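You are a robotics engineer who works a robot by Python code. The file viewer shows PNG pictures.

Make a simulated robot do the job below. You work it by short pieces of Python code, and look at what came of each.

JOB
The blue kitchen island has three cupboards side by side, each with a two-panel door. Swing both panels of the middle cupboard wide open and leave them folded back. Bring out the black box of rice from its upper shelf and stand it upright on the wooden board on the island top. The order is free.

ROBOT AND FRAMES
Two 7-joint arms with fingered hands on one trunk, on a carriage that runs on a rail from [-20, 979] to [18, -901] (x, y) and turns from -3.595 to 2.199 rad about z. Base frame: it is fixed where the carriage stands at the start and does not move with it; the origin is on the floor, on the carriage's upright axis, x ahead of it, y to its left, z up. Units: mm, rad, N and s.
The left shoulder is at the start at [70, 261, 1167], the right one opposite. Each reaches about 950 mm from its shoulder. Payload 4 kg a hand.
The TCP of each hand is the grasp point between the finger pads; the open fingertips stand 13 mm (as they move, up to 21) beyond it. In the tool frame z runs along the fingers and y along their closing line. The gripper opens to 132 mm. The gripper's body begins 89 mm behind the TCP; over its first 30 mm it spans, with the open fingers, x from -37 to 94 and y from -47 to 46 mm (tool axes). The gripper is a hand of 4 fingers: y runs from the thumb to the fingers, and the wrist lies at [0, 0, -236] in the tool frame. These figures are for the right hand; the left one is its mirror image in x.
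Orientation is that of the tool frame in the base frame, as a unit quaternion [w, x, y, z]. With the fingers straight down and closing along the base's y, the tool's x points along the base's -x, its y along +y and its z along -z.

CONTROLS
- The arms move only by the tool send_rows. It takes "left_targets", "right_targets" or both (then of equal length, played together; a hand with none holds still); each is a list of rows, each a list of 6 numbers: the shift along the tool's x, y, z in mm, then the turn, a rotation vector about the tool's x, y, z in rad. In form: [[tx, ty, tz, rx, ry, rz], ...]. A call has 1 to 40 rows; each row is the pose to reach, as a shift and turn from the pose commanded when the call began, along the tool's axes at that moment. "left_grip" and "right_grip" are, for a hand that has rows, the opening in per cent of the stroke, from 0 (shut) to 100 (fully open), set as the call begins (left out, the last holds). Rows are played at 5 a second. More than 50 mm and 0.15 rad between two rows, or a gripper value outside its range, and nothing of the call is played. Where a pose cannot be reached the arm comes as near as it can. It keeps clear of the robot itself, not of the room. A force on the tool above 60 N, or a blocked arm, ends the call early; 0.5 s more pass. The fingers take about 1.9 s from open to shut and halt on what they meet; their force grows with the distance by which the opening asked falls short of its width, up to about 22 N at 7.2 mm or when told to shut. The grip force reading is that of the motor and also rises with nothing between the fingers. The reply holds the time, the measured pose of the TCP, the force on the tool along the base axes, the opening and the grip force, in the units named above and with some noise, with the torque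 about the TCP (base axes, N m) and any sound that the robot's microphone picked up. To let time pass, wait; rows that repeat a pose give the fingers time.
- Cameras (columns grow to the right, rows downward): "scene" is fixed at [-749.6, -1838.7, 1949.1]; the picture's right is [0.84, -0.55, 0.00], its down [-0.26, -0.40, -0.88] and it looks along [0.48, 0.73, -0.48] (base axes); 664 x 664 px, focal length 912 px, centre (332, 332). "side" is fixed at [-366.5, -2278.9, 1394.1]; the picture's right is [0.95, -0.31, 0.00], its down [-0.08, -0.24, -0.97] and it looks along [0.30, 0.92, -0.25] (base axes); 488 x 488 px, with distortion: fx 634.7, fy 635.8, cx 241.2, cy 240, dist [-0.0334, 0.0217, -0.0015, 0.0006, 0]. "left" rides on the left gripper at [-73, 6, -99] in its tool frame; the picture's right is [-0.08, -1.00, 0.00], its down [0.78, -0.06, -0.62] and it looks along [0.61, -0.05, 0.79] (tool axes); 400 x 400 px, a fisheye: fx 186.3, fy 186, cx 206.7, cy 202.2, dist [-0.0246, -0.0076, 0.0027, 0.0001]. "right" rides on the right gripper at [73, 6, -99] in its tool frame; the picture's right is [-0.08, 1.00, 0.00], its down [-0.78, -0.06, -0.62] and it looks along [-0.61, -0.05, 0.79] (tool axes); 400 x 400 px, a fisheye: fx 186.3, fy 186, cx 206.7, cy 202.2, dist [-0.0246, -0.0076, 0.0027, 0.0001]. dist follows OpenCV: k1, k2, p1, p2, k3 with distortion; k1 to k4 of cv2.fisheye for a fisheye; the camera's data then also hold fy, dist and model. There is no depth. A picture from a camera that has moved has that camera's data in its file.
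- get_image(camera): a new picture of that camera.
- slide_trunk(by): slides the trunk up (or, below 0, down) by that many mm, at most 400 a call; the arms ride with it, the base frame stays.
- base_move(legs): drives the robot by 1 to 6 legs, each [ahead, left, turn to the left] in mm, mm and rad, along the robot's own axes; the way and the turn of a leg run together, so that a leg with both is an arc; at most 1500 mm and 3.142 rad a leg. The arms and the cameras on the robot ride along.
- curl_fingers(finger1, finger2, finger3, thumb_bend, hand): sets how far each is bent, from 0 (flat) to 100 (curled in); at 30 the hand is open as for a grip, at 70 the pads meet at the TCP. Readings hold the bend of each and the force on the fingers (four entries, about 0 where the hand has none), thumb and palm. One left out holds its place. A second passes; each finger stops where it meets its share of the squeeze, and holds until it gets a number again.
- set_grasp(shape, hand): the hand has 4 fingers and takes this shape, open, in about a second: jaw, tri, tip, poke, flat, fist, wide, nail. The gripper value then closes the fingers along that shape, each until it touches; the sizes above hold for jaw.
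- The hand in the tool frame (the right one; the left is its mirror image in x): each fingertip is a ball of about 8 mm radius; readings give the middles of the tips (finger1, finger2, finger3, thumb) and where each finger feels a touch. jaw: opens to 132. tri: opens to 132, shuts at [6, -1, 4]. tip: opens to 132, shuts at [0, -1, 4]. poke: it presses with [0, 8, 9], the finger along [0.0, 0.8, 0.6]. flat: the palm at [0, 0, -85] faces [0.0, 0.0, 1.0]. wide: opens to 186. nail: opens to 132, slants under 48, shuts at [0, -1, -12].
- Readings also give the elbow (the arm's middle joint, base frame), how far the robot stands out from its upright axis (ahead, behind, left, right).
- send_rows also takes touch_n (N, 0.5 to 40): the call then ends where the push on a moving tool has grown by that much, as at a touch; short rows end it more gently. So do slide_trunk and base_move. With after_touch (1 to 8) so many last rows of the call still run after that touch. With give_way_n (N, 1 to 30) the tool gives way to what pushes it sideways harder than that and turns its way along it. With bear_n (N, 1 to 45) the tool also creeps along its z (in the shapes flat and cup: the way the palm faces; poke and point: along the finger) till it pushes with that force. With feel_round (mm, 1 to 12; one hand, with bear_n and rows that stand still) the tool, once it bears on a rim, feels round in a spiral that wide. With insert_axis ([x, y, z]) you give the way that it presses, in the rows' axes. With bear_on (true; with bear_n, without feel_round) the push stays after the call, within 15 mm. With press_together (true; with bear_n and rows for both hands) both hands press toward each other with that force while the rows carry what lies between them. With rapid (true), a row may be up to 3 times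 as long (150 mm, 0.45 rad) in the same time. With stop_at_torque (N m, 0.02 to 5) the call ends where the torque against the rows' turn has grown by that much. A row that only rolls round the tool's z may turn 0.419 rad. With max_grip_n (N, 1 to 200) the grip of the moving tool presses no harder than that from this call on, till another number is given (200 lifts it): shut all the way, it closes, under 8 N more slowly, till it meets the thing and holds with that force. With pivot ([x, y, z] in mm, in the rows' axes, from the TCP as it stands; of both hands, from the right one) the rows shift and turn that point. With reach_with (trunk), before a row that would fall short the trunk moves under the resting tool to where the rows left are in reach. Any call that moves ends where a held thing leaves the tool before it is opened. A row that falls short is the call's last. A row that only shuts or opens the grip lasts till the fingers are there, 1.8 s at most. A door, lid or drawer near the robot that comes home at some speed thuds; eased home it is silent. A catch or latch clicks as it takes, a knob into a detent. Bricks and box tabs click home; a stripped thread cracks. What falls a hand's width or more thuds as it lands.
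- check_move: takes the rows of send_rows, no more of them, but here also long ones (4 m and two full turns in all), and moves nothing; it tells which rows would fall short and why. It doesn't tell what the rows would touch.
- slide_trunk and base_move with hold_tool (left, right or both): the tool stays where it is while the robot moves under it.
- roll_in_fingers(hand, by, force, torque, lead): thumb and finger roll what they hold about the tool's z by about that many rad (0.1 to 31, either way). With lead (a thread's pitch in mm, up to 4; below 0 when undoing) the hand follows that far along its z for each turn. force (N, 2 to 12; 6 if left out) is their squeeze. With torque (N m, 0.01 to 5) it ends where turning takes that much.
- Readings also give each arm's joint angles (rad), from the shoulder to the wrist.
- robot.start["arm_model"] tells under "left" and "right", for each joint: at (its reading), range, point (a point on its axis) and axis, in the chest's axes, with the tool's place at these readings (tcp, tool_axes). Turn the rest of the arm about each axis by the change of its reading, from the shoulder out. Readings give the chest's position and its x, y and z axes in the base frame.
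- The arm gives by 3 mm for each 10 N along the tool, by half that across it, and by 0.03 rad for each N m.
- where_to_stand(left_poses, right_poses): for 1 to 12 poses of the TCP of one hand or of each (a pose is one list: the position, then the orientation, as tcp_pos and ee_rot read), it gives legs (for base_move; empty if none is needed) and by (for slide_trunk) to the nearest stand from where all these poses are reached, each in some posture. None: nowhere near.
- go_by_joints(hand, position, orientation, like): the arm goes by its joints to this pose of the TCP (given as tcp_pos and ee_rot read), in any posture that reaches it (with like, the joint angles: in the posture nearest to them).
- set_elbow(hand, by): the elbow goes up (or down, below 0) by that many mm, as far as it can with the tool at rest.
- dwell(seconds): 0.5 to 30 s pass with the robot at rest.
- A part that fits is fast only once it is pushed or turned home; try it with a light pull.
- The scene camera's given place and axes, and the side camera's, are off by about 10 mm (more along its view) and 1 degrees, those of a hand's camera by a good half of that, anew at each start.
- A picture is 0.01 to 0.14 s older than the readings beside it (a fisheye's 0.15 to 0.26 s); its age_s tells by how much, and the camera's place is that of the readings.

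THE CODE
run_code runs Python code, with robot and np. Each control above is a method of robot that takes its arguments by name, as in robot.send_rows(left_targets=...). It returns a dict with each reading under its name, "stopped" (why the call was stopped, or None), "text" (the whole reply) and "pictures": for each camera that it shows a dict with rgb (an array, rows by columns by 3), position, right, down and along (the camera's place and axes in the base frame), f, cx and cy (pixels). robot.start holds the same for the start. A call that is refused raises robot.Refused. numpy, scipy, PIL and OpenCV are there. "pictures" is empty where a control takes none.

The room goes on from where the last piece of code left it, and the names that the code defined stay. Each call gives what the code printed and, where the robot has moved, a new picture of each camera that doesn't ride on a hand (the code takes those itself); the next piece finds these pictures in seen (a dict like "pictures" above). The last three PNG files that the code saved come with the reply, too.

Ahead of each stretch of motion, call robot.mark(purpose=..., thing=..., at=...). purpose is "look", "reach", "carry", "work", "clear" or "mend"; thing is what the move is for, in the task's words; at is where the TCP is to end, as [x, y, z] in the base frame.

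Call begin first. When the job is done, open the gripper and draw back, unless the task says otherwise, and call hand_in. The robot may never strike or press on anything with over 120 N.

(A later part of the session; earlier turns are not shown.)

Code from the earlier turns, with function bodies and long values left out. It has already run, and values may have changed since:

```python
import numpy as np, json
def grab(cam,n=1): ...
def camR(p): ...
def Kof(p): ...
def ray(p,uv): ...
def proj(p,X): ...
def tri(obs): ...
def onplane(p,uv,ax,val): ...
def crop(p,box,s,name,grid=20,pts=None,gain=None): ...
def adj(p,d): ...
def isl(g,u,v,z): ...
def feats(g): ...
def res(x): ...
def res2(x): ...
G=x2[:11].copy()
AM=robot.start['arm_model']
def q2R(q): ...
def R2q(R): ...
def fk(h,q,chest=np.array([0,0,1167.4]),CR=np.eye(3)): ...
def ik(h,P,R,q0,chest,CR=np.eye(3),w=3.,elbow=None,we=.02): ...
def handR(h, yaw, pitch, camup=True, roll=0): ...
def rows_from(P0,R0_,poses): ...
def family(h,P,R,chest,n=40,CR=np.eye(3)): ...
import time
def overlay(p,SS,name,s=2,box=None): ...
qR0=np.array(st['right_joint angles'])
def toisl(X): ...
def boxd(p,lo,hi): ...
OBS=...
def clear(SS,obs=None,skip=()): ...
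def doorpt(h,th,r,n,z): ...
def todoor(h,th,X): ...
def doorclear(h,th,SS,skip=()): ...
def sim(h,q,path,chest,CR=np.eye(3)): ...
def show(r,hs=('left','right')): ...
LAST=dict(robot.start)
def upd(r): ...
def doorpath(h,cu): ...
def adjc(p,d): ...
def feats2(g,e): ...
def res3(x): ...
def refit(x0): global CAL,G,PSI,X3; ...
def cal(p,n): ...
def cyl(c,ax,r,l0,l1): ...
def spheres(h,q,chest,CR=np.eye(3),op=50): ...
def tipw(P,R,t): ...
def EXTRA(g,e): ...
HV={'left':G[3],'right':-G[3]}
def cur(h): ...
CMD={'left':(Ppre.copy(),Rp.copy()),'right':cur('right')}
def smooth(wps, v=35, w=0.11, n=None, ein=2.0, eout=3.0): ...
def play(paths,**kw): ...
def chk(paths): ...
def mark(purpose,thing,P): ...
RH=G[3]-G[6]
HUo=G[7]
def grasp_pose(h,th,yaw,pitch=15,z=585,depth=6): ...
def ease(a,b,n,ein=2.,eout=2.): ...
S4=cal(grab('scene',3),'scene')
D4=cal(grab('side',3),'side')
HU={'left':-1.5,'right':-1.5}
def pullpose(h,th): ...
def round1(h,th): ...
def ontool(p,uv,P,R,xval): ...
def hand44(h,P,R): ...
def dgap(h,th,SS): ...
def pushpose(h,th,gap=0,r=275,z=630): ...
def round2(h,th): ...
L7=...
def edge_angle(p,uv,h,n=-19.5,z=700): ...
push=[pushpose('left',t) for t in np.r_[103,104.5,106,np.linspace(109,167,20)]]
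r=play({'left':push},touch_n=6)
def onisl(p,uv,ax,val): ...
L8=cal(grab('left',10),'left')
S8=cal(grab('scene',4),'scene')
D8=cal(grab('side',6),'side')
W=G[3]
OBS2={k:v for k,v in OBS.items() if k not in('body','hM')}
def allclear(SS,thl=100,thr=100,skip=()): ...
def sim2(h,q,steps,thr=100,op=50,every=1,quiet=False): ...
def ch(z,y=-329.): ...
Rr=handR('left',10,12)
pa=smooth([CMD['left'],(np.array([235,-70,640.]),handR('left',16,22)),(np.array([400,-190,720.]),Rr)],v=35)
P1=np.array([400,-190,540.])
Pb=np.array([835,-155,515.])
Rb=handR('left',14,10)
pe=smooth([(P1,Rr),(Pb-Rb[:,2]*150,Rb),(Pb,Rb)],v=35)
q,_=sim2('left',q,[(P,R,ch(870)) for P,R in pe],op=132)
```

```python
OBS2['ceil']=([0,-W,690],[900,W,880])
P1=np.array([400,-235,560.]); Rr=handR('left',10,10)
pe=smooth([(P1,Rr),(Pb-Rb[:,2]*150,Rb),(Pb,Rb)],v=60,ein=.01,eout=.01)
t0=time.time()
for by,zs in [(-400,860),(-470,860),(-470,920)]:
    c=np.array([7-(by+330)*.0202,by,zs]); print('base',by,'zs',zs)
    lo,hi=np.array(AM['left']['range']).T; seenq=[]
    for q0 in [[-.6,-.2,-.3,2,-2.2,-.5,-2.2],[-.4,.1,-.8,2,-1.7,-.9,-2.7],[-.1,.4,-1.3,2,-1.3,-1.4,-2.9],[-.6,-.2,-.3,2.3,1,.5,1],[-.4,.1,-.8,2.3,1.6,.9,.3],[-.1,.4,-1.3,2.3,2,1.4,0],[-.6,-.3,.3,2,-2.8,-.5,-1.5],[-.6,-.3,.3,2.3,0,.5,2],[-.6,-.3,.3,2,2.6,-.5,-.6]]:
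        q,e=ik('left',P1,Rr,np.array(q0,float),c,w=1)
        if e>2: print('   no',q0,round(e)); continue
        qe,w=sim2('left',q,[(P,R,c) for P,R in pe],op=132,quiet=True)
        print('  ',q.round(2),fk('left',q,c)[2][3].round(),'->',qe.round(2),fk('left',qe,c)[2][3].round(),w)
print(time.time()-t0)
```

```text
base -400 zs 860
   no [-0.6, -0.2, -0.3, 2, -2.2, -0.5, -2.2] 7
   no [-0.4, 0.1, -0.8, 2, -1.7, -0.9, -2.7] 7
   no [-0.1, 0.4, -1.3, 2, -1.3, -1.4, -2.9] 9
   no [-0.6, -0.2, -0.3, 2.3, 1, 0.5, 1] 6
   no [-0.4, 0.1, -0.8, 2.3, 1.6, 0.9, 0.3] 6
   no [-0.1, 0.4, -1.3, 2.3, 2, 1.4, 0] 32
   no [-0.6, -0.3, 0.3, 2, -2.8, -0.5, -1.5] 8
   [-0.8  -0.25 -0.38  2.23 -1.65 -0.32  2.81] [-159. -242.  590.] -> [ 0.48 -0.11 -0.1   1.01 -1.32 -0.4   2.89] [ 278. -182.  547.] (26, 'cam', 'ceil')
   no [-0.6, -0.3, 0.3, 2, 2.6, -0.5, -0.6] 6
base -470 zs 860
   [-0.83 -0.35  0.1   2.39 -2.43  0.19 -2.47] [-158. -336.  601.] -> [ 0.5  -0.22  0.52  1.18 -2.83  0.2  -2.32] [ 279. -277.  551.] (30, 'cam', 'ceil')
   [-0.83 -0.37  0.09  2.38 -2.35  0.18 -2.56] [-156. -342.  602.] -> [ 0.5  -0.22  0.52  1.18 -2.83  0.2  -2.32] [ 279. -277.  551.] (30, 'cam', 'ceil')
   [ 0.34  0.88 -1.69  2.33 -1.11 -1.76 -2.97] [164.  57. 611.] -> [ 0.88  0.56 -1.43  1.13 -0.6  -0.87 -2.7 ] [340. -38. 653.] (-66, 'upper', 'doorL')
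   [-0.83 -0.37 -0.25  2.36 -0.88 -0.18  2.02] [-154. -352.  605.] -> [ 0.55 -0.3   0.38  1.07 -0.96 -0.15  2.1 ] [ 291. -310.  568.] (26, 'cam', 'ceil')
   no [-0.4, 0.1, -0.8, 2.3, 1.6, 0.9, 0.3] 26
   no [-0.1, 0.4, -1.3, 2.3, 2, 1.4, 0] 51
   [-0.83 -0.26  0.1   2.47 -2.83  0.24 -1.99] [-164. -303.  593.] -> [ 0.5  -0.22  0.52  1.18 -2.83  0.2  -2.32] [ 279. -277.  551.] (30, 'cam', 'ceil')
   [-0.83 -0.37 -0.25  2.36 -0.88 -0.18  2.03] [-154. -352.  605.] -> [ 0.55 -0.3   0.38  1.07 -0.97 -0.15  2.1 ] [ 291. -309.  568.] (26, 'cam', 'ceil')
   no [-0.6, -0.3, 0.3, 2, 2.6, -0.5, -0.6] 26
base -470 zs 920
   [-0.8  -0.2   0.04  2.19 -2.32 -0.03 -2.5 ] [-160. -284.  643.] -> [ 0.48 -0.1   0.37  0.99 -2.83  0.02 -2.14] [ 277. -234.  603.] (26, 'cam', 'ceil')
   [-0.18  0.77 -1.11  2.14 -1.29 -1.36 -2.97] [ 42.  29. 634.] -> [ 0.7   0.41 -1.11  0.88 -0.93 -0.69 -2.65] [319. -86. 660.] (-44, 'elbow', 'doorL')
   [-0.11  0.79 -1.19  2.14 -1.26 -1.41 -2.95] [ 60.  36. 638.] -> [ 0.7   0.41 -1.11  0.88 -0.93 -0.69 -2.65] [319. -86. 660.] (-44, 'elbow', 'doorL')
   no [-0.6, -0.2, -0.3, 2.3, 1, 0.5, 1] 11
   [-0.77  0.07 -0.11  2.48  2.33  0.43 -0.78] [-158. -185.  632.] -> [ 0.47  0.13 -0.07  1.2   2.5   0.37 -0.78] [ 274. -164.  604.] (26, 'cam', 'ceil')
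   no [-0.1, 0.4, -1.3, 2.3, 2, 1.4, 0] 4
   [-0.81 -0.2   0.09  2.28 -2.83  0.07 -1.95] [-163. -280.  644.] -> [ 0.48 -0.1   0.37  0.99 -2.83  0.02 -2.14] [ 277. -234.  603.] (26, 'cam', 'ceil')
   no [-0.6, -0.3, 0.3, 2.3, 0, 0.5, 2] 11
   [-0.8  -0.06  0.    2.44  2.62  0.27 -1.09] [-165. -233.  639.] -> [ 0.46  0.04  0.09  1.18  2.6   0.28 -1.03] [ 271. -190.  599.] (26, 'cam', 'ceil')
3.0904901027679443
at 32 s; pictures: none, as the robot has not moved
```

```python
def selfclear(SS,c):
    B={'chest':([-75,-165,-225],[150,165,125]),'column':([-195,-100,-1300],[-60,100,150])}
    return min((round(boxd(p-c,*b)-r),n,k) for i,(n,p,r) in enumerate(SS) if i>0 for k,b in B.items())
Pb=np.array([835,-155,520.]); Rb=handR('left',14,2)
for by,zs in [(-440,930),(-485,930),(-485,890)]:
  for P1,Rr in [(np.array([400,-215,545.]),handR('left',5,0))]:
    pe=smooth([(P1,Rr),(Pb-Rb[:,2]*150,Rb),(Pb,Rb)],v=50,ein=.01,eout=.01)
    c=np.array([7-(by+330)*.0202,by,zs]); print('base',by,'zs',zs,P1)
    for q0 in [[-.6,.1,-.5,2,-2.1,-.6,-2.5],[-.5,.25,-.7,2,-1.9,-.8,-2.7],[-.4,.4,-.9,2,-1.6,-1.1,-2.8],[-.2,.55,-1.15,2,-1.4,-1.3,-2.8]]:
        q,e=ik('left',P1,Rr,np.array(q0,float),c,w=1)
        qe,w=sim2('left',q,[(P,R,c) for P,R in pe],op=132,quiet=True)
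        print('  ',q.round(2),fk('left',q,c)[2][3].round(),selfclear(spheres('left',q,c),c),'->',qe.round(2),fk('left',qe,c)[2][3].round(),w)
print(selfclear(spheres('left',[-0.428, 0.194, -0.937, 1.438, -1.768, -0.948, -2.735],ch(1237)),ch(1237)),selfclear(spheres('left',[0.017, 0.024, -0.937, 0.771, -1.871, -0.916, -2.307],ch(1237)),ch(1237)))
```

```text
base -440 zs 930 [ 400. -215.  545.]
   [-0.66  0.3  -0.3   1.96 -2.07 -0.58 -2.52] [-117.  -80.  628.] (91, 'upper', 'chest') -> [ 0.53  0.1  -0.25  0.71 -2.07 -0.45 -2.35] [ 294. -148.  626.] (23, 'fore', 'shelf')
   [-0.56  0.47 -0.52  1.94 -1.84 -0.81 -2.66] [-77. -23. 628.] (112, 'wrist', 'chest') -> [ 0.58  0.18 -0.54  0.69 -1.76 -0.56 -2.4 ] [ 303. -127.  635.] (21, 'fore', 'shelf')
   [-0.38  0.65 -0.82  1.93 -1.65 -1.07 -2.72] [-15.  29. 634.] (112, 'wrist', 'chest') -> [ 0.63  0.25 -0.8   0.68 -1.5  -0.66 -2.41] [ 313. -109.  647.] (20, 'elbow', 'doorL')
   [-0.16  0.76 -1.12  1.93 -1.53 -1.29 -2.72] [ 46.  59. 643.] (112, 'wrist', 'chest') -> [ 0.69  0.3  -1.04  0.69 -1.29 -0.74 -2.39] [324. -96. 660.] (-32, 'elbow', 'doorL')
base -485 zs 930 [ 400. -215.  545.]
   [-0.69  0.4  -0.24  1.97 -2.03 -0.59 -2.44] [-116.  -87.  643.] (107, 'upper', 'chest') -> [ 0.53  0.19 -0.29  0.72 -2.05 -0.43 -2.27] [ 293. -161.  629.] (25, 'fore', 'shelf')
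   [-0.59  0.58 -0.46  1.95 -1.81 -0.82 -2.57] [-75. -31. 650.] (128, 'wrist', 'chest') -> [ 0.58  0.27 -0.56  0.7  -1.75 -0.53 -2.33] [ 301. -142.  640.] (23, 'fore', 'shelf')
   [-0.41  0.77 -0.77  1.95 -1.63 -1.08 -2.62] [-12.  20. 662.] (128, 'wrist', 'chest') -> [ 0.63  0.33 -0.82  0.7  -1.51 -0.62 -2.33] [ 310. -125.  652.] (23, 'fore', 'shelf')
   [-0.19  0.88 -1.09  1.95 -1.51 -1.29 -2.62] [ 47.  47. 674.] (128, 'wrist', 'chest') -> [ 0.69  0.38 -1.06  0.7  -1.31 -0.7  -2.32] [ 320. -113.  666.] (-21, 'elbow', 'doorL')
base -485 zs 890 [ 400. -215.  545.]
   [-0.73  0.35 -0.18  2.09 -1.96 -0.5  -2.55] [-133. -101.  608.] (94, 'wrist', 'chest') -> [ 0.48  0.13 -0.1   0.89 -2.02 -0.3  -2.5 ] [ 278. -180.  576.] (17, 'fore', 'shelf')
   [-0.64  0.58 -0.42  2.08 -1.74 -0.77 -2.69] [-88. -32. 617.] (94, 'wrist', 'chest') -> [ 0.57  0.33 -0.67  0.87 -1.42 -0.57 -2.58] [ 295. -120.  602.] (16, 'fore', 'shelf')
   [-0.45  0.8  -0.74  2.08 -1.58 -1.07 -2.72] [-17.  28. 632.] (94, 'wrist', 'chest') -> [ 0.6   0.36 -0.76  0.87 -1.36 -0.6  -2.56] [ 299. -112.  608.] (16, 'fore', 'shelf')
   [-0.2   0.93 -1.07  2.08 -1.47 -1.29 -2.71] [ 45.  57. 646.] (94, 'wrist', 'chest') -> [ 0.67  0.43 -0.99  0.88 -1.18 -0.7  -2.52] [311. -94. 627.] (-27, 'elbow', 'doorL')
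(41, 'fore', 'column') (44, 'upper', 'chest')
at 32 s; pictures: none, as the robot has not moved
```

```python
P,R=CMD['left']; Poff=P+np.array([5,-38,4.])
qa,_=ik('left',Poff,R,np.array(LAST['left_joint angles']),ch(1237),w=2)
Prd=np.array([390,-108,850.]); Rrd=handR('left',5,0)
qb,e=ik('left',Prd,Rrd,np.array([-.63,.36,-.38,1.96,-2.,-.66,-2.57]),ch(1237),w=1); print(qb,e)
cs=[]
for t in np.linspace(0,1,11):
    q=qa+(qb-qa)*t; SS=spheres('left',q,ch(1237)); cs.append(allclear(SS,thr=0)); print(fk('left',q,ch(1237))[0].round(),cs[-1],selfclear(SS,ch(1237)))
print([allclear(spheres('left',qb,ch(z)),thr=0) for z in (1237,1170,1110,1057)],[clear(spheres('right',qR0,ch(z),op=132)) for z in (1237,1170,1110,1057)])
if min(cs)[0]>25:
    mark('clear','left panel of the middle cupboard',Prd)
    r=play({'left':smooth([(P,R),(Poff,R)],n=3,ein=2,eout=1.5)})
    r=upd(robot.go_by_joints(hand='left',position=[float(v) for v in Prd],orientation=R2q(Rrd),like=[float(v) for v in qb])); show(r,['left'])
    if r['stopped'] is None and np.linalg.norm(cur('left')[0]-Prd)<10:
        L9=cal(grab('left',4),'left')
        mark('reach','handle of the right panel',cur('right')[0]-[0,0,180])
        r=upd(robot.slide_trunk(by=-180)); show(r)
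        L10=cal(grab('left',6),'left'); crop(L10,(0,0,400,400),3,'a.png',grid=20,gain=.8)
```

```text
[-0.644  0.354 -0.383  1.948 -2.004 -0.673 -2.568] 0.0001146572859696735
[213. -53. 634.] (33, 'finger', 'doorL') (72, 'wrist', 'column')
[236. -77. 649.] (52, 'finger', 'doorL') (70, 'wrist', 'column')
[259. -97. 667.] (67, 'finger', 'doorL') (75, 'wrist', 'column')
[ 281. -112.  688.] (78, 'finger', 'doorL') (85, 'wrist', 'column')
[ 303. -122.  711.] (88, 'finger', 'doorL') (97, 'wrist', 'column')
[ 323. -128.  735.] (97, 'finger', 'doorL') (111, 'wrist', 'column')
[ 341. -130.  760.] (102, 'finger', 'doorL') (119, 'upper', 'chest')
[ 357. -129.  784.] (101, 'finger', 'top') (115, 'upper', 'chest')
[ 371. -124.  808.] (75, 'finger', 'top') (110, 'upper', 'chest')
[ 381. -117.  830.] (54, 'finger', 'top') (105, 'upper', 'chest')
[ 390. -108.  850.] (41, 'finger', 'top') (100, 'upper', 'chest')
[(41, 'finger', 'top'), (76, 'finger', 'top'), (63, 'finger', 'doorL'), (63, 'finger', 'doorL')] [(78, 'hand', 'top'), (51, 'block', 'top'), (48, 'block', 'top'), (62, 'wrist', 'top')]
t 32.8 stopped None base [6.7, -330.5, -0.008] chest [7.5, -328.5, 1237.4] [-715.0, 225.0]
left [212.6, -52.8, 635.7] yaw 18.2 pitch 24.7 F [0.4, 0.9, 0.6] T [-0.02, -0.01, 0.02] op 44.6 gf 0.1 ff [0.0, 0.1, 0.0, 0.0, 0.0, 0.1]
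    q [-0.384, 0.656, -1.264, 1.517, -1.346, -1.449, -2.349] el [-30.0, 138.8, 942.6]
  * left joints allow a turn about the tool's z of [0.698, -5.236]
t 34.6 stopped None base [6.7, -330.5, -0.008] chest [6.8, -328.4, 1236.5] [-715.0, 225.0]
left [389.3, -109.0, 850.2] yaw 5.1 pitch 0.2 F [-0.3, 0.0, 0.5] T [0.0, -0.03, 0.03] op 44.5 gf 0.1 ff [0.1, 0.0, 0.0, 0.1, 0.0, 0.1]
    q [-0.649, 0.347, -0.379, 1.95, -2.002, -0.674, -2.574] el [-112.1, 49.3, 938.7]
t 37.4 stopped None base [6.7, -330.6, -0.008] chest [6.4, -327.5, 1058.3] [-535.0, 405.0]
left [389.2, -107.7, 670.5] yaw 5.0 pitch 0.1 F [-0.3, 0.8, 0.1] T [0.01, 0.0, 0.01] op 44.5 gf 0.1 ff [0.0, 0.1, 0.0, 0.0, 0.0, 0.0]
    q [-0.651, 0.346, -0.375, 1.946, -2.011, -0.672, -2.564] el [-111.5, 48.4, 760.6]
right [340.5, -849.9, 682.6] yaw 89.8 pitch 89.9 F [-0.2, 0.9, -0.3] T [0.0, -0.02, 0.05] op 131.9 gf 0.0 ff [0.1, 0.0, 0.1, 0.1, 0.0, 0.0]
    q [-0.291, 2.0, -0.559, 2.332, 1.244, -0.667, -0.714] el [138.2, -936.1, 1183.5]
at 37 s; pictures: scene, side, a.png
```

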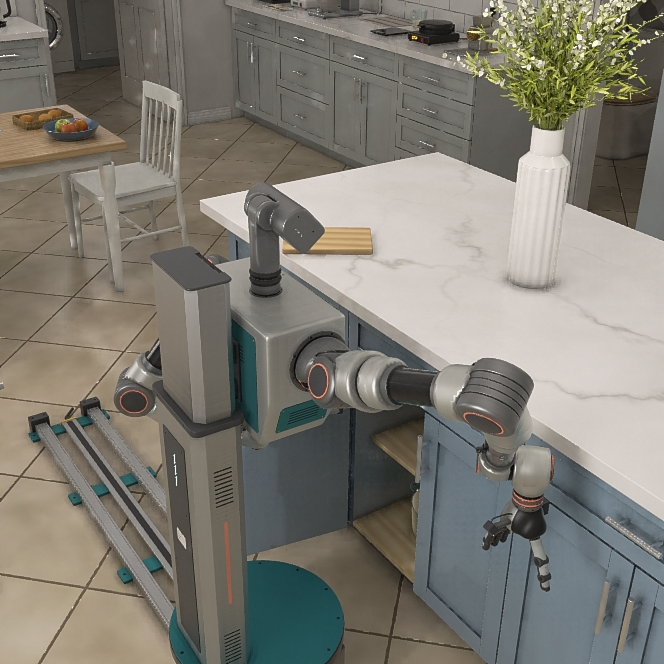

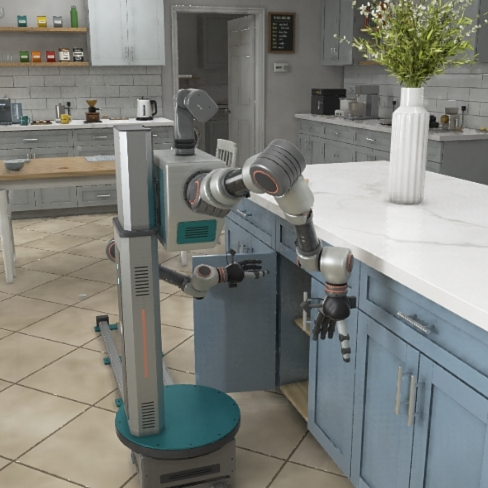

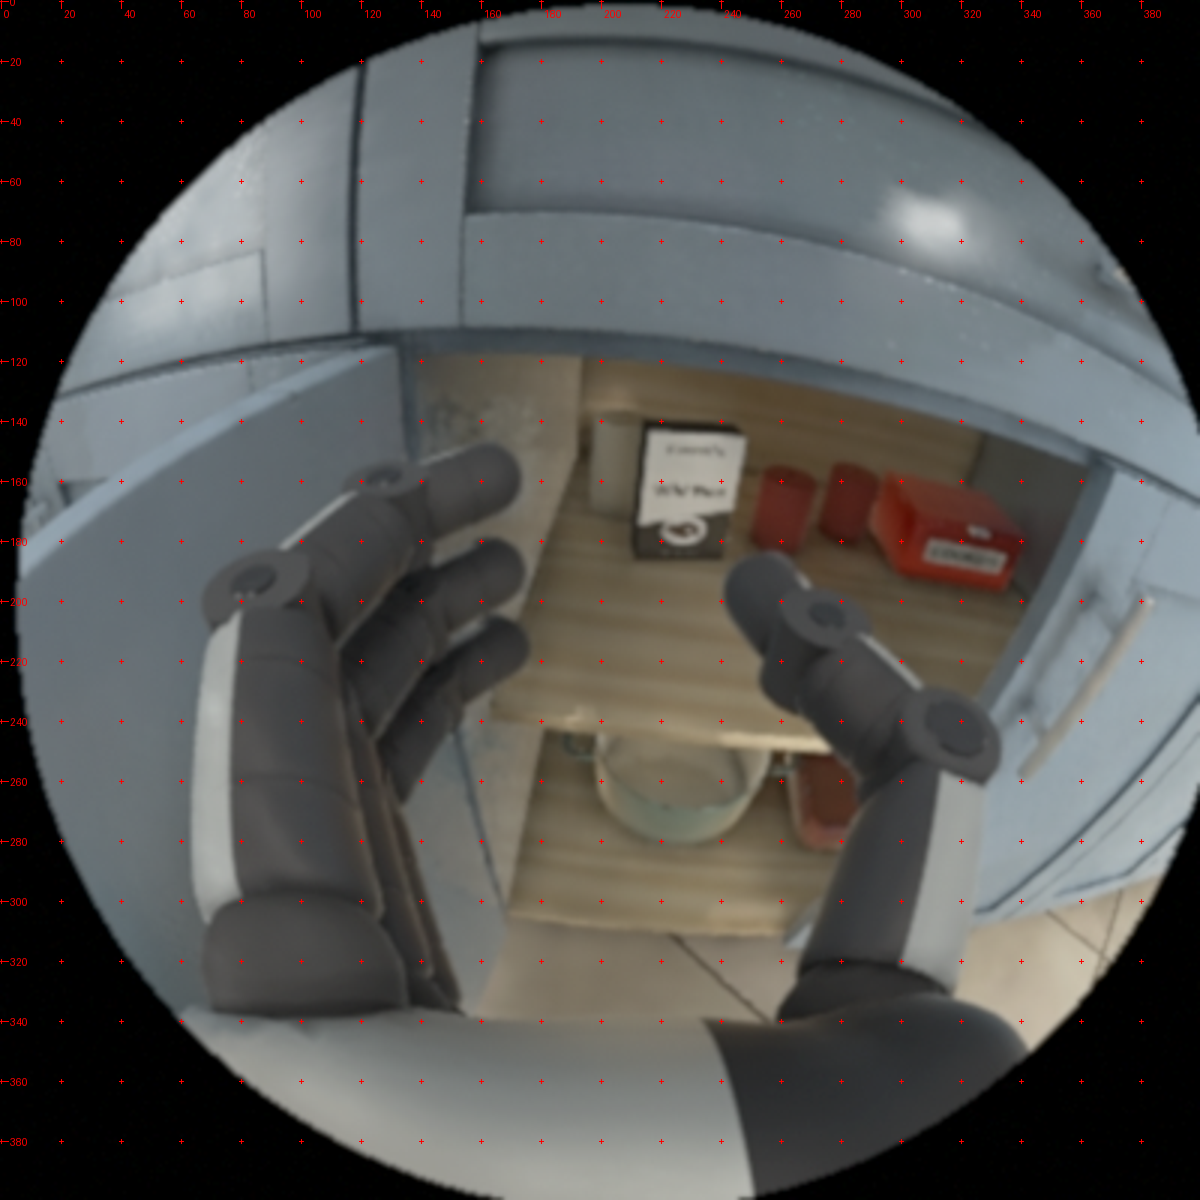

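```python
CMD['left']=cur('left'); S10=cal(grab('scene',4),'scene')
c=ch(1058)
def pullR(th): return grasp_pose('right',th,-2-.72*th,10+2*th/100,depth=3,z=585)
PgR,RgR=pullR(0); PpR=PgR-RgR[:,2]*115+[0,0,5]
qR=np.array(LAST['right_joint angles'])
for q0 in ([-.3,.3,-.9,2.1,1.8,1.,0],[-.1,.45,-1.2,2.1,1.95,1.3,0]):
    q1,e=ik('right',PpR,RgR,np.array(q0),c,w=1); print(PpR,q1,e)
    cs=[]
    for t in np.linspace(0,1,21):
        q=qR+(q1-qR)*t; SS=spheres('right',q,c,op=132); cs.append((clear(SS),selfclear(SS,c)))
    print(min(a for a,b in cs),min(b for a,b in cs))
    q=q1
    for th in (0,15,30,45,60,75,90,101):
        q,e=ik('right',*pullR(th),q,c,w=2); SS=spheres('right',q,c); lo,hi=np.array(AM['right']['range']).T
        print(th,q.round(2),round(min((q-lo).min(),(hi-q).min()),2),round(e,1),fk('right',q,c)[2][3].round(),doorclear('right',th,SS,skip=('finger','thumb')),selfclear(SS,c))
```

```text
[ 352.003 -368.468  609.97 ] [-0.362  0.32  -1.018  2.12   1.691  1.006 -0.225] 0.0011497566707905926
(62, 'block', 'top') (73, 'fore', 'chest')
0 [-0.14  0.24 -0.91  1.93  1.9   0.91 -0.25] 0.58 0.0 [  46. -656.  691.] (95, 'cam') (82, 'upper', 'chest')
15 [-0.25  0.46 -0.98  2.1   1.86  0.82 -0.18] 0.42 0.0 [   9. -733.  719.] (95, 'cam') (97, 'fore', 'chest')
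30 [-0.34  0.71 -1.04  2.2   1.72  0.73  0.  ] 0.31 0.0 [  -8. -812.  769.] (94, 'hand') (95, 'fore', 'chest')
45 [-0.37  0.97 -1.14  2.23  1.43  0.71  0.33] 0.29 0.0 [   3. -881.  835.] (93, 'hand') (125, 'fore', 'chest')
60 [-0.34  1.2  -1.29  2.15  1.06  0.78  0.73] 0.37 0.0 [  30. -926.  901.] (91, 'hand') (173, 'cam', 'chest')
75 [-0.28  1.35 -1.38  1.96  0.7   0.92  1.11] 0.55 0.0 [  52. -947.  949.] (89, 'hand') (210, 'upper', 'chest')
90 [-0.18  1.41 -1.42  1.69  0.4   1.12  1.44] 0.83 0.0 [  65. -953.  968.] (87, 'hand') (212, 'upper', 'chest')
101 [-0.08  1.39 -1.42  1.43  0.21  1.31  1.63] 0.7 0.0 [  74. -951.  961.] (85, 'hand') (211, 'upper', 'chest')
[ 352.003 -368.468  609.97 ] [-0.099  0.418 -1.3    2.117  1.8    1.298 -0.174] 0.0009617865966793524
(62, 'block', 'top') (72, 'fore', 'chest')
0 [ 0.09  0.35 -1.18  1.92  2.    1.17 -0.14] 0.59 0.0 [ 120. -691.  701.] (95, 'cam') (100, 'upper', 'chest')
15 [ 0.01  0.55 -1.28  2.09  1.93  1.08 -0.08] 0.42 0.0 [  89. -760.  725.] (95, 'cam') (95, 'fore', 'chest')
30 [-0.05  0.78 -1.39  2.2   1.78  0.98  0.06] 0.31 0.0 [  69. -830.  772.] (94, 'hand') (95, 'fore', 'chest')
45 [-0.07  1.01 -1.5   2.23  1.52  0.9   0.31] 0.28 0.0 [  63. -890.  835.] (93, 'hand') (126, 'fore', 'chest')
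60 [-0.05  1.22 -1.63  2.16  1.16  0.88  0.66] 0.36 0.0 [  68. -929.  901.] (91, 'hand') (173, 'cam', 'chest')
75 [ 0.02  1.36 -1.72  1.97  0.78  0.96  1.05] 0.54 0.0 [  74. -948.  950.] (89, 'hand') (210, 'upper', 'chest')
90 [ 0.1   1.42 -1.74  1.7   0.46  1.14  1.38] 0.82 0.0 [  81. -954.  971.] (87, 'hand') (212, 'upper', 'chest')
101 [ 0.19  1.4  -1.74  1.44  0.27  1.32  1.58] 0.69 0.0 [  89. -952.  965.] (85, 'hand') (212, 'upper', 'chest')
at 37 s; pictures: none, as the robot has not moved
```

```python
q1,e=ik('right',PpR,RgR,np.array([-.2,.38,-1.15,2.1,1.75,1.15,-.2]),c,w=1)
mark('reach','handle of the right panel',PpR)
r=upd(robot.go_by_joints(hand='right',position=[float(v) for v in PpR],orientation=R2q(RgR),like=[float(v) for v in q1])); show(r)
CMD['right']=(PpR.copy(),RgR.copy())
R2=cal(grab('right',4),'right'); pts=[doorpt('right',0,RH,HUo,z) for z in(514,654)]+[doorpt('right',0,333,0,z) for z in (103,700)]
print(proj(R2,pts)); crop(R2,(60,20,340,280),4,'a.png',grid=10,pts=proj(R2,pts))
```

```text
t 40.8 stopped None base [6.7, -330.6, -0.008] chest [6.6, -327.6, 1057.7] [-535.0, 405.0]
left [389.1, -107.6, 670.7] yaw 5.0 pitch 0.1 F [-0.9, 0.4, 0.1] T [0.04, 0.02, 0.01] op 44.5 gf 0.1 ff [0.0, 0.1, 0.0, 0.0, 0.0, 0.1]
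    q [-0.653, 0.344, -0.375, 1.951, -2.007, -0.67, -2.569] el [-111.2, 48.0, 757.6]
right [353.0, -368.6, 609.8] yaw 2.9 pitch 9.9 F [1.0, 0.4, 0.0] T [0.0, -0.01, -0.03] op 132.0 gf 0.1 ff [0.1, 0.1, 0.0, 0.0, 0.0, 0.0]
    q [-0.253, 0.37, -1.134, 2.119, 1.735, 1.129, -0.204] el [-1.7, -698.8, 708.5]
[[205.696 184.903]
 [193.202  86.206]
 [208.597 267.956]
 [166.659  49.683]]
at 41 s; pictures: scene, side, a.png
```

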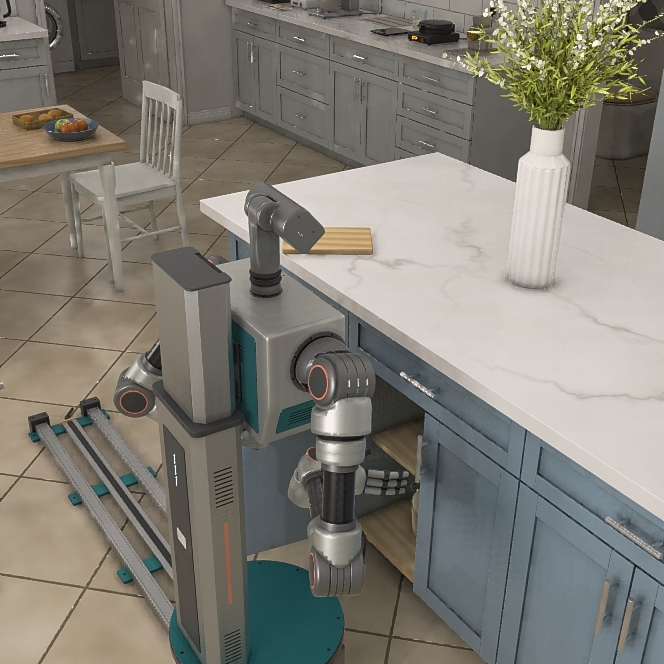

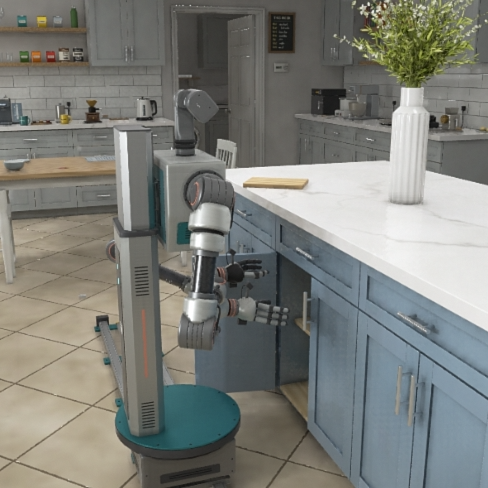

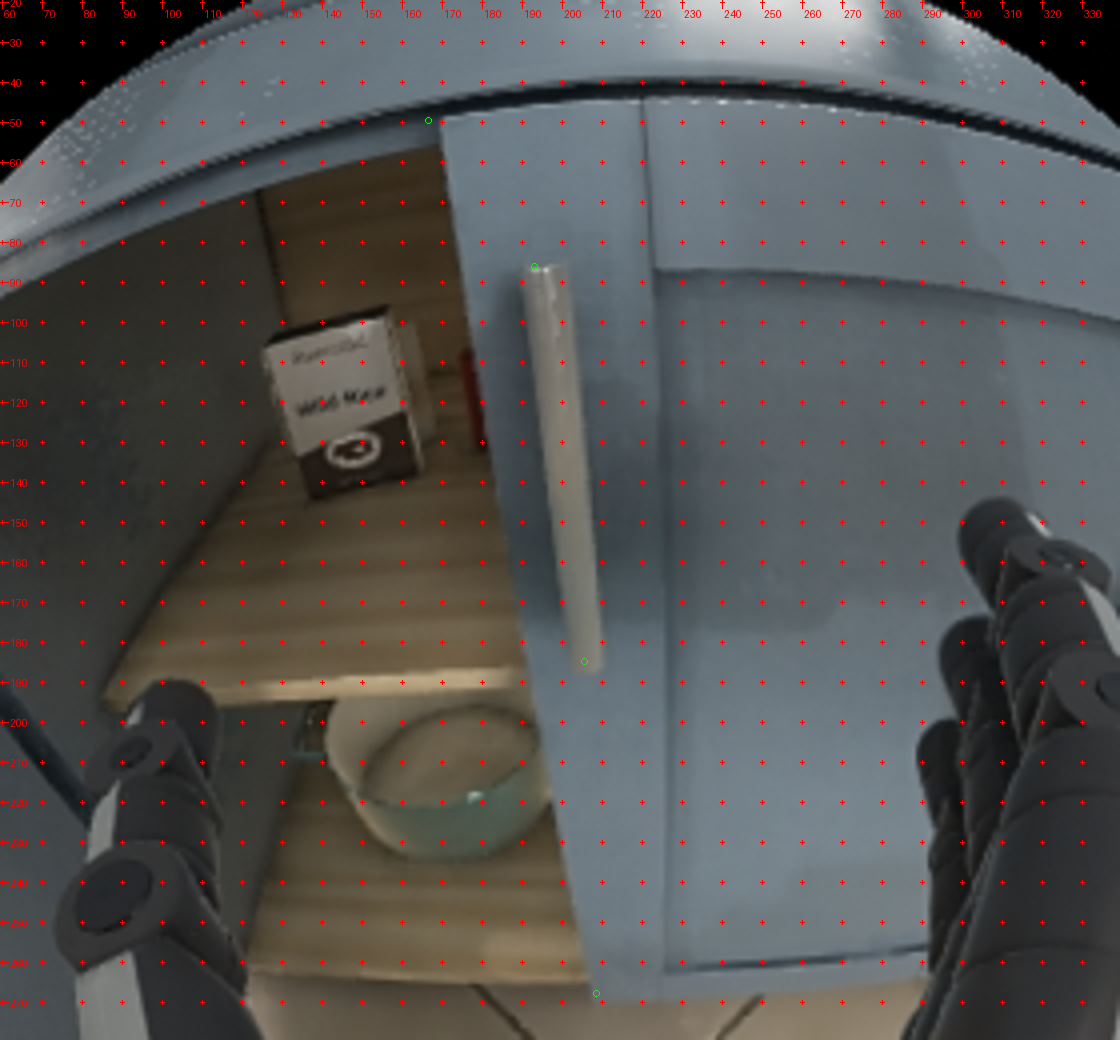

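```python
PgR=PgR+np.array([0,-1.,0])
path=smooth([CMD['right'],(PgR-RgR[:,2]*50,RgR),(PgR,RgR)],v=18,eout=4)
pull=[pullR(t) for t in ease(0,96,31,5,7)]
if chk({'right':path+pull[::2]}):
    mark('reach','handle of the right panel',PgR)
    r=play({'right':path},right_grip=33)
    R3=cal(grab('right',2),'right'); crop(R3,(80,20,340,280),3,'a.png',pts=proj(R3,[doorpt('right',0,RH,HUo,z) for z in(514,584,654)]))
    if r['stopped'] is None and np.linalg.norm(r['right_force'])<4:
        mark('work','right panel of the middle cupboard',pull[-1][0])
        r=play({'right':[CMD['right']]*2},right_grip=0); print(r['right_fingertips'])
        if r['stopped'] is None and np.linalg.norm(r['right_force'])<12:
            r=play({'right':pull}); print(r['right_fingertips'])
            R4=cal(grab('right',2),'right'); crop(R4,(0,0,400,400),2,'b.png',pts=proj(R4,[doorpt('right',96,RH,HUo,z) for z in(514,654)]+[doorpt('right',96,333,0,103)]))
```

```text
every row is in reach
t 43.3 stopped None base [6.7, -330.6, -0.008] chest [8.0, -326.8, 1058.0] [-535.0, 405.0]
right [464.6, -364.0, 584.4] yaw 3.0 pitch 9.9 F [0.5, -0.9, -0.2] T [-0.02, 0.04, 0.01] op 43.0 gf 0.0 ff [0.0, 0.0, 0.0, 0.1, 0.0, 0.0]
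    q [-0.049, 0.297, -1.016, 1.927, 1.936, 1.016, -0.199] el [74.7, -669.3, 694.6]
  * right joints allow a turn about the tool's z of [3.491, -3.665]
t 45.6 stopped None base [6.7, -330.5, -0.008] chest [8.0, -326.9, 1058.0] [-535.0, 405.0]
right [464.7, -363.9, 584.5] yaw 3.2 pitch 9.7 F [0.7, 0.3, 0.0] T [-0.05, -0.07, -0.03] op 1.4 gf 22.1 ff [0.0, 0.1, 0.7, 0.1, 0.1, 0.0]
    q [-0.049, 0.297, -1.016, 1.927, 1.936, 1.018, -0.201] el [74.5, -671.4, 696.2]
  * left_mean force [-0.13, -0.19, 0.06]
  * right_mean force [0.2, 0.28, 0.01]
  * right_touch [None, None, [-24.1, 3.5, -9.6], None]
  * right joints allow a turn about the tool's z of [3.491, -3.665]
[[22.3, -2.5, 0.5], [-0.1, 8.4, 5.3], [-23.1, -0.7, 1.3], [0.2, -4.6, 0.4]]
t 52.1 stopped None base [6.7, -330.6, -0.008] chest [6.6, -327.5, 1056.2] [-535.0, 405.0]
right [209.2, -734.5, 586.3] yaw 72.6 pitch 11.6 F [2.6, 0.3, -0.9] T [0.19, -0.05, 0.07] op 0.0 gf 21.9 ff [3.9, 0.1, 4.5, 0.1, 0.1, 0.0]
    q [-0.091, 1.408, -1.452, 1.548, 0.283, 1.227, 1.56] el [68.9, -953.6, 965.9]
  * right_touch [[28.1, -11.7, 6.9], None, [-24.6, 6.1, -11.1], None]
  * right joints allow a turn about the tool's z of [1.396, -5.411]
[[23.1, -9.4, -1.4], [-0.2, 10.8, 6.4], [-23.5, -1.9, 2.0], [0.6, 0.2, -0.2]]
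at 52 s; pictures: scene, side, a.png, b.png
```

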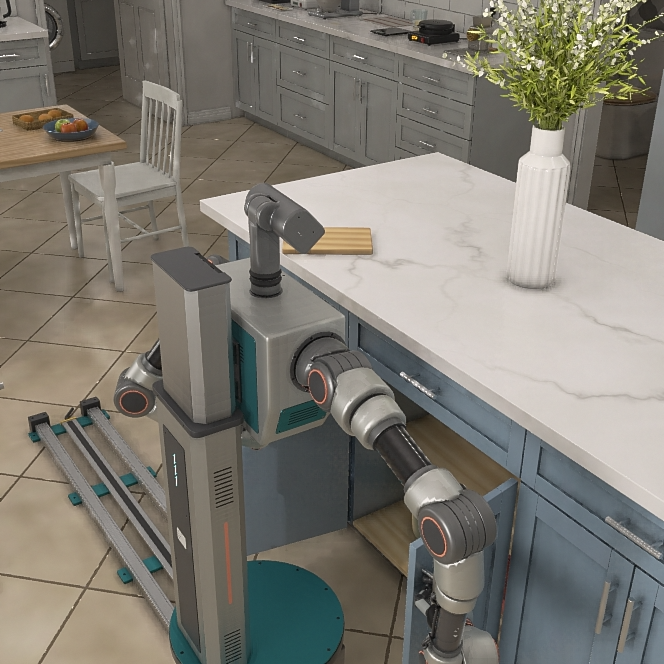

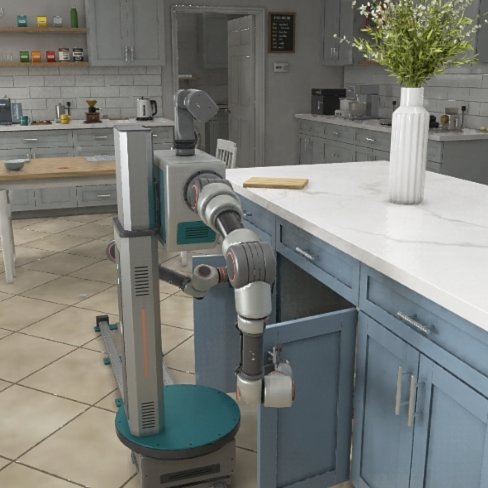

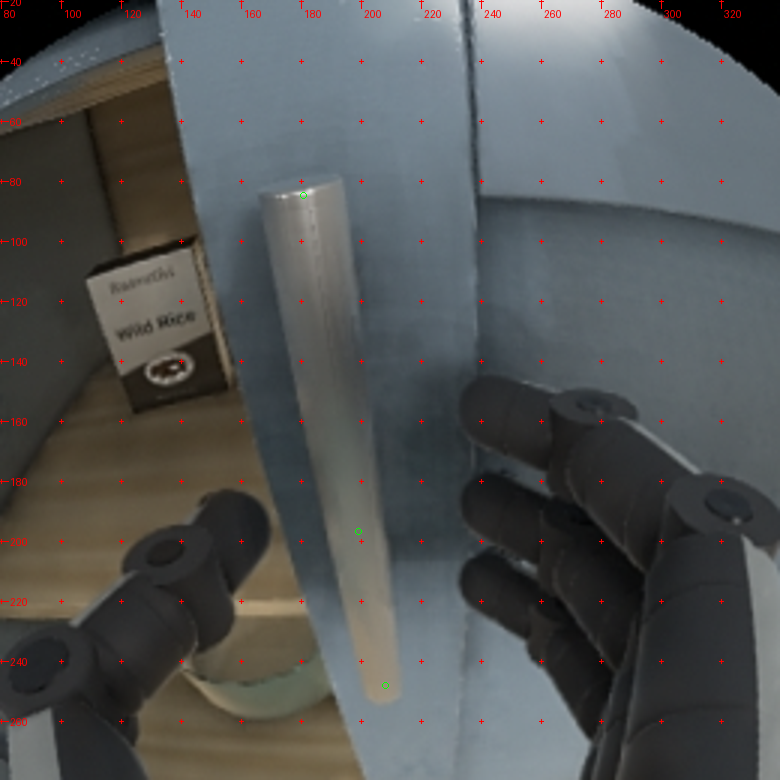

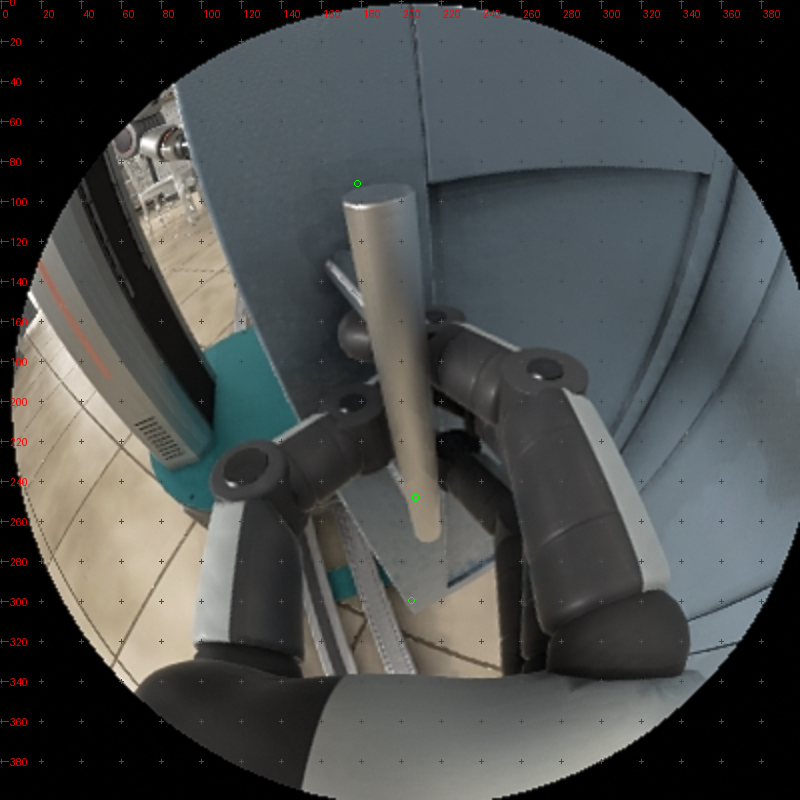

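```python
def bar_angle(p,uv,h):
    ths=np.arange(80,115,.1); e=[np.linalg.norm(proj(p,doorpt(h,t,RH,HUo,514))-uv) for t in ths]; return round(ths[int(np.argmin(e))],1),round(min(e),1)
print(bar_angle(R4,(213,267),'right'))
path=[pullR(t) for t in (97,98,99,100,101)]
mark('work','right panel of the middle cupboard',path[-1][0])
r=play({'right':path},touch_n=5); print(r['right_fingertips'])
R5=cal(grab('right',3),'right'); crop(R5,(130,70,290,330),4,'b.png',grid=10,pts=proj(R5,[doorpt('right',100,RH,HUo,z) for z in(514,654)]+[doorpt('right',100,333,0,103)]))
```

```text
(np.float64(99.3), np.float64(7.4))
resync right off plan by [-5.3 20.   0.1]
t 53.3 stopped stopped in row 3 (right hand): the force on the tool changed by as much as was asked; the commanded pose now lies on the row's line, as far along as the tool got base [6.7, -330.6, -0.008] chest [6.7, -327.3, 1056.2] [-534.0, 406.0]
right [210.6, -742.1, 585.1] yaw 73.6 pitch 11.4 F [3.3, 0.7, 0.1] T [0.07, -0.04, 0.03] op 0.0 gf 22.0 ff [1.8, 0.0, 4.3, 0.0, 0.3, 0.0]
    q [-0.08, 1.403, -1.449, 1.513, 0.258, 1.253, 1.587] el [67.4, -951.9, 964.2]
  * right_touch [[27.3, -10.3, 8.2], None, [-23.5, 6.2, -9.8], None]
  * right joints allow a turn about the tool's z of [1.396, -4.712]
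  * stopped in row 3 (right hand) the force on the tool changed by as much as was asked; the commanded pose now lies on the row's line, as far along as the tool got
[[22.9, -7.1, 0.1], [-0.2, 10.8, 6.4], [-23.5, -1.9, 2.0], [0.6, 0.2, -0.2]]
at 53 s; pictures: scene, side, b.png
```

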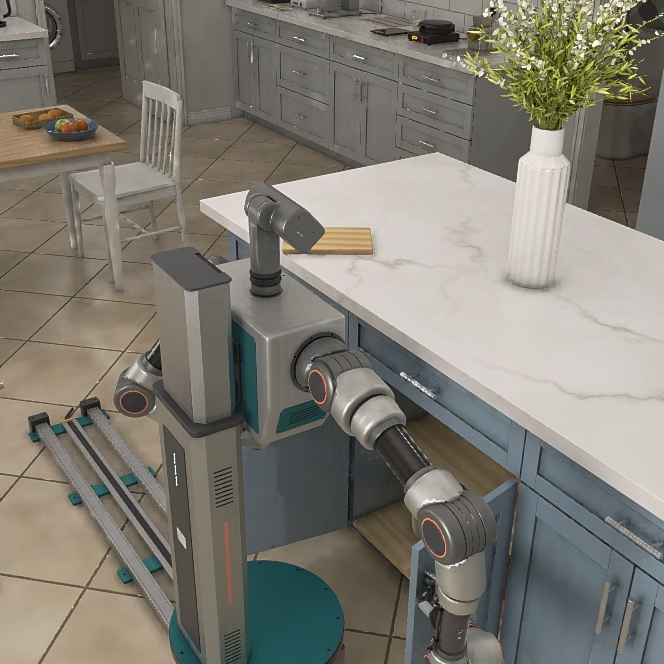

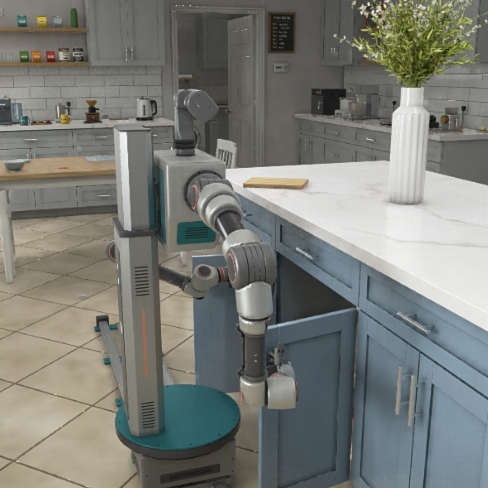

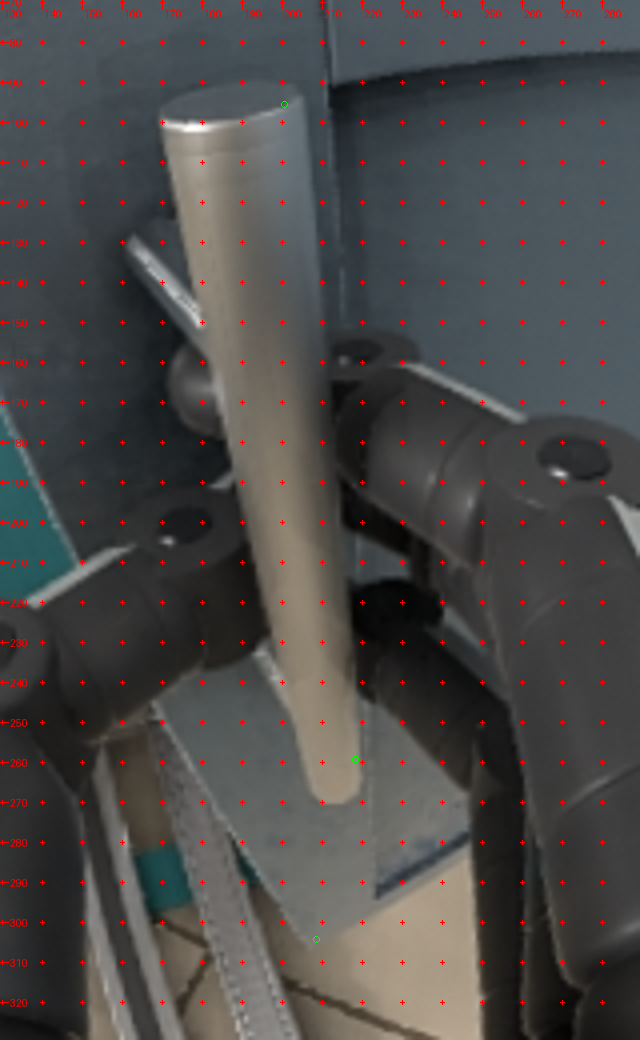

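```python
def ang(h,p):
    s=1 if h=='left' else -1; d=p[:2]-[HU[h],HV[h]]; return round(np.degrees(np.arctan2(-d[0],-s*d[1]))%360,1),round(np.hypot(*d),1)
print('right by hand cam',ang('right',onisl(R5,(206.7,305.7),2,103)),'left by hand cam (inner corner, add 3.3)',ang('left',onisl(L8,(175.7,280.5),2,103)))
S11=cal(grab('scene',4),'scene'); D11=cal(grab('side',4),'side')
pts=[doorpt('right',100,r_,n,z) for r_ in (1.5,333) for n in (0,-19.5) for z in (103,700)]+[doorpt('left',100,r_,n,z) for r_ in (1.5,333) for n in (0,-19.5) for z in (103,700)]
crop(S11,(380,460,540,620),6,'a.png',grid=10,pts=proj(S11,pts)); crop(D11,(180,240,370,488),4,'b.png',grid=10,pts=proj(D11,pts))
L11=cal(grab('left',8),'left'); crop(L11,(190,125,300,200),10,'c.png',grid=5,gain=.8)
```

```text
right by hand cam (np.float64(99.9), np.float64(340.1)) left by hand cam (inner corner, add 3.3) (np.float64(96.9), np.float64(335.2))
at 53 s; pictures: a.png, b.png, c.png
```

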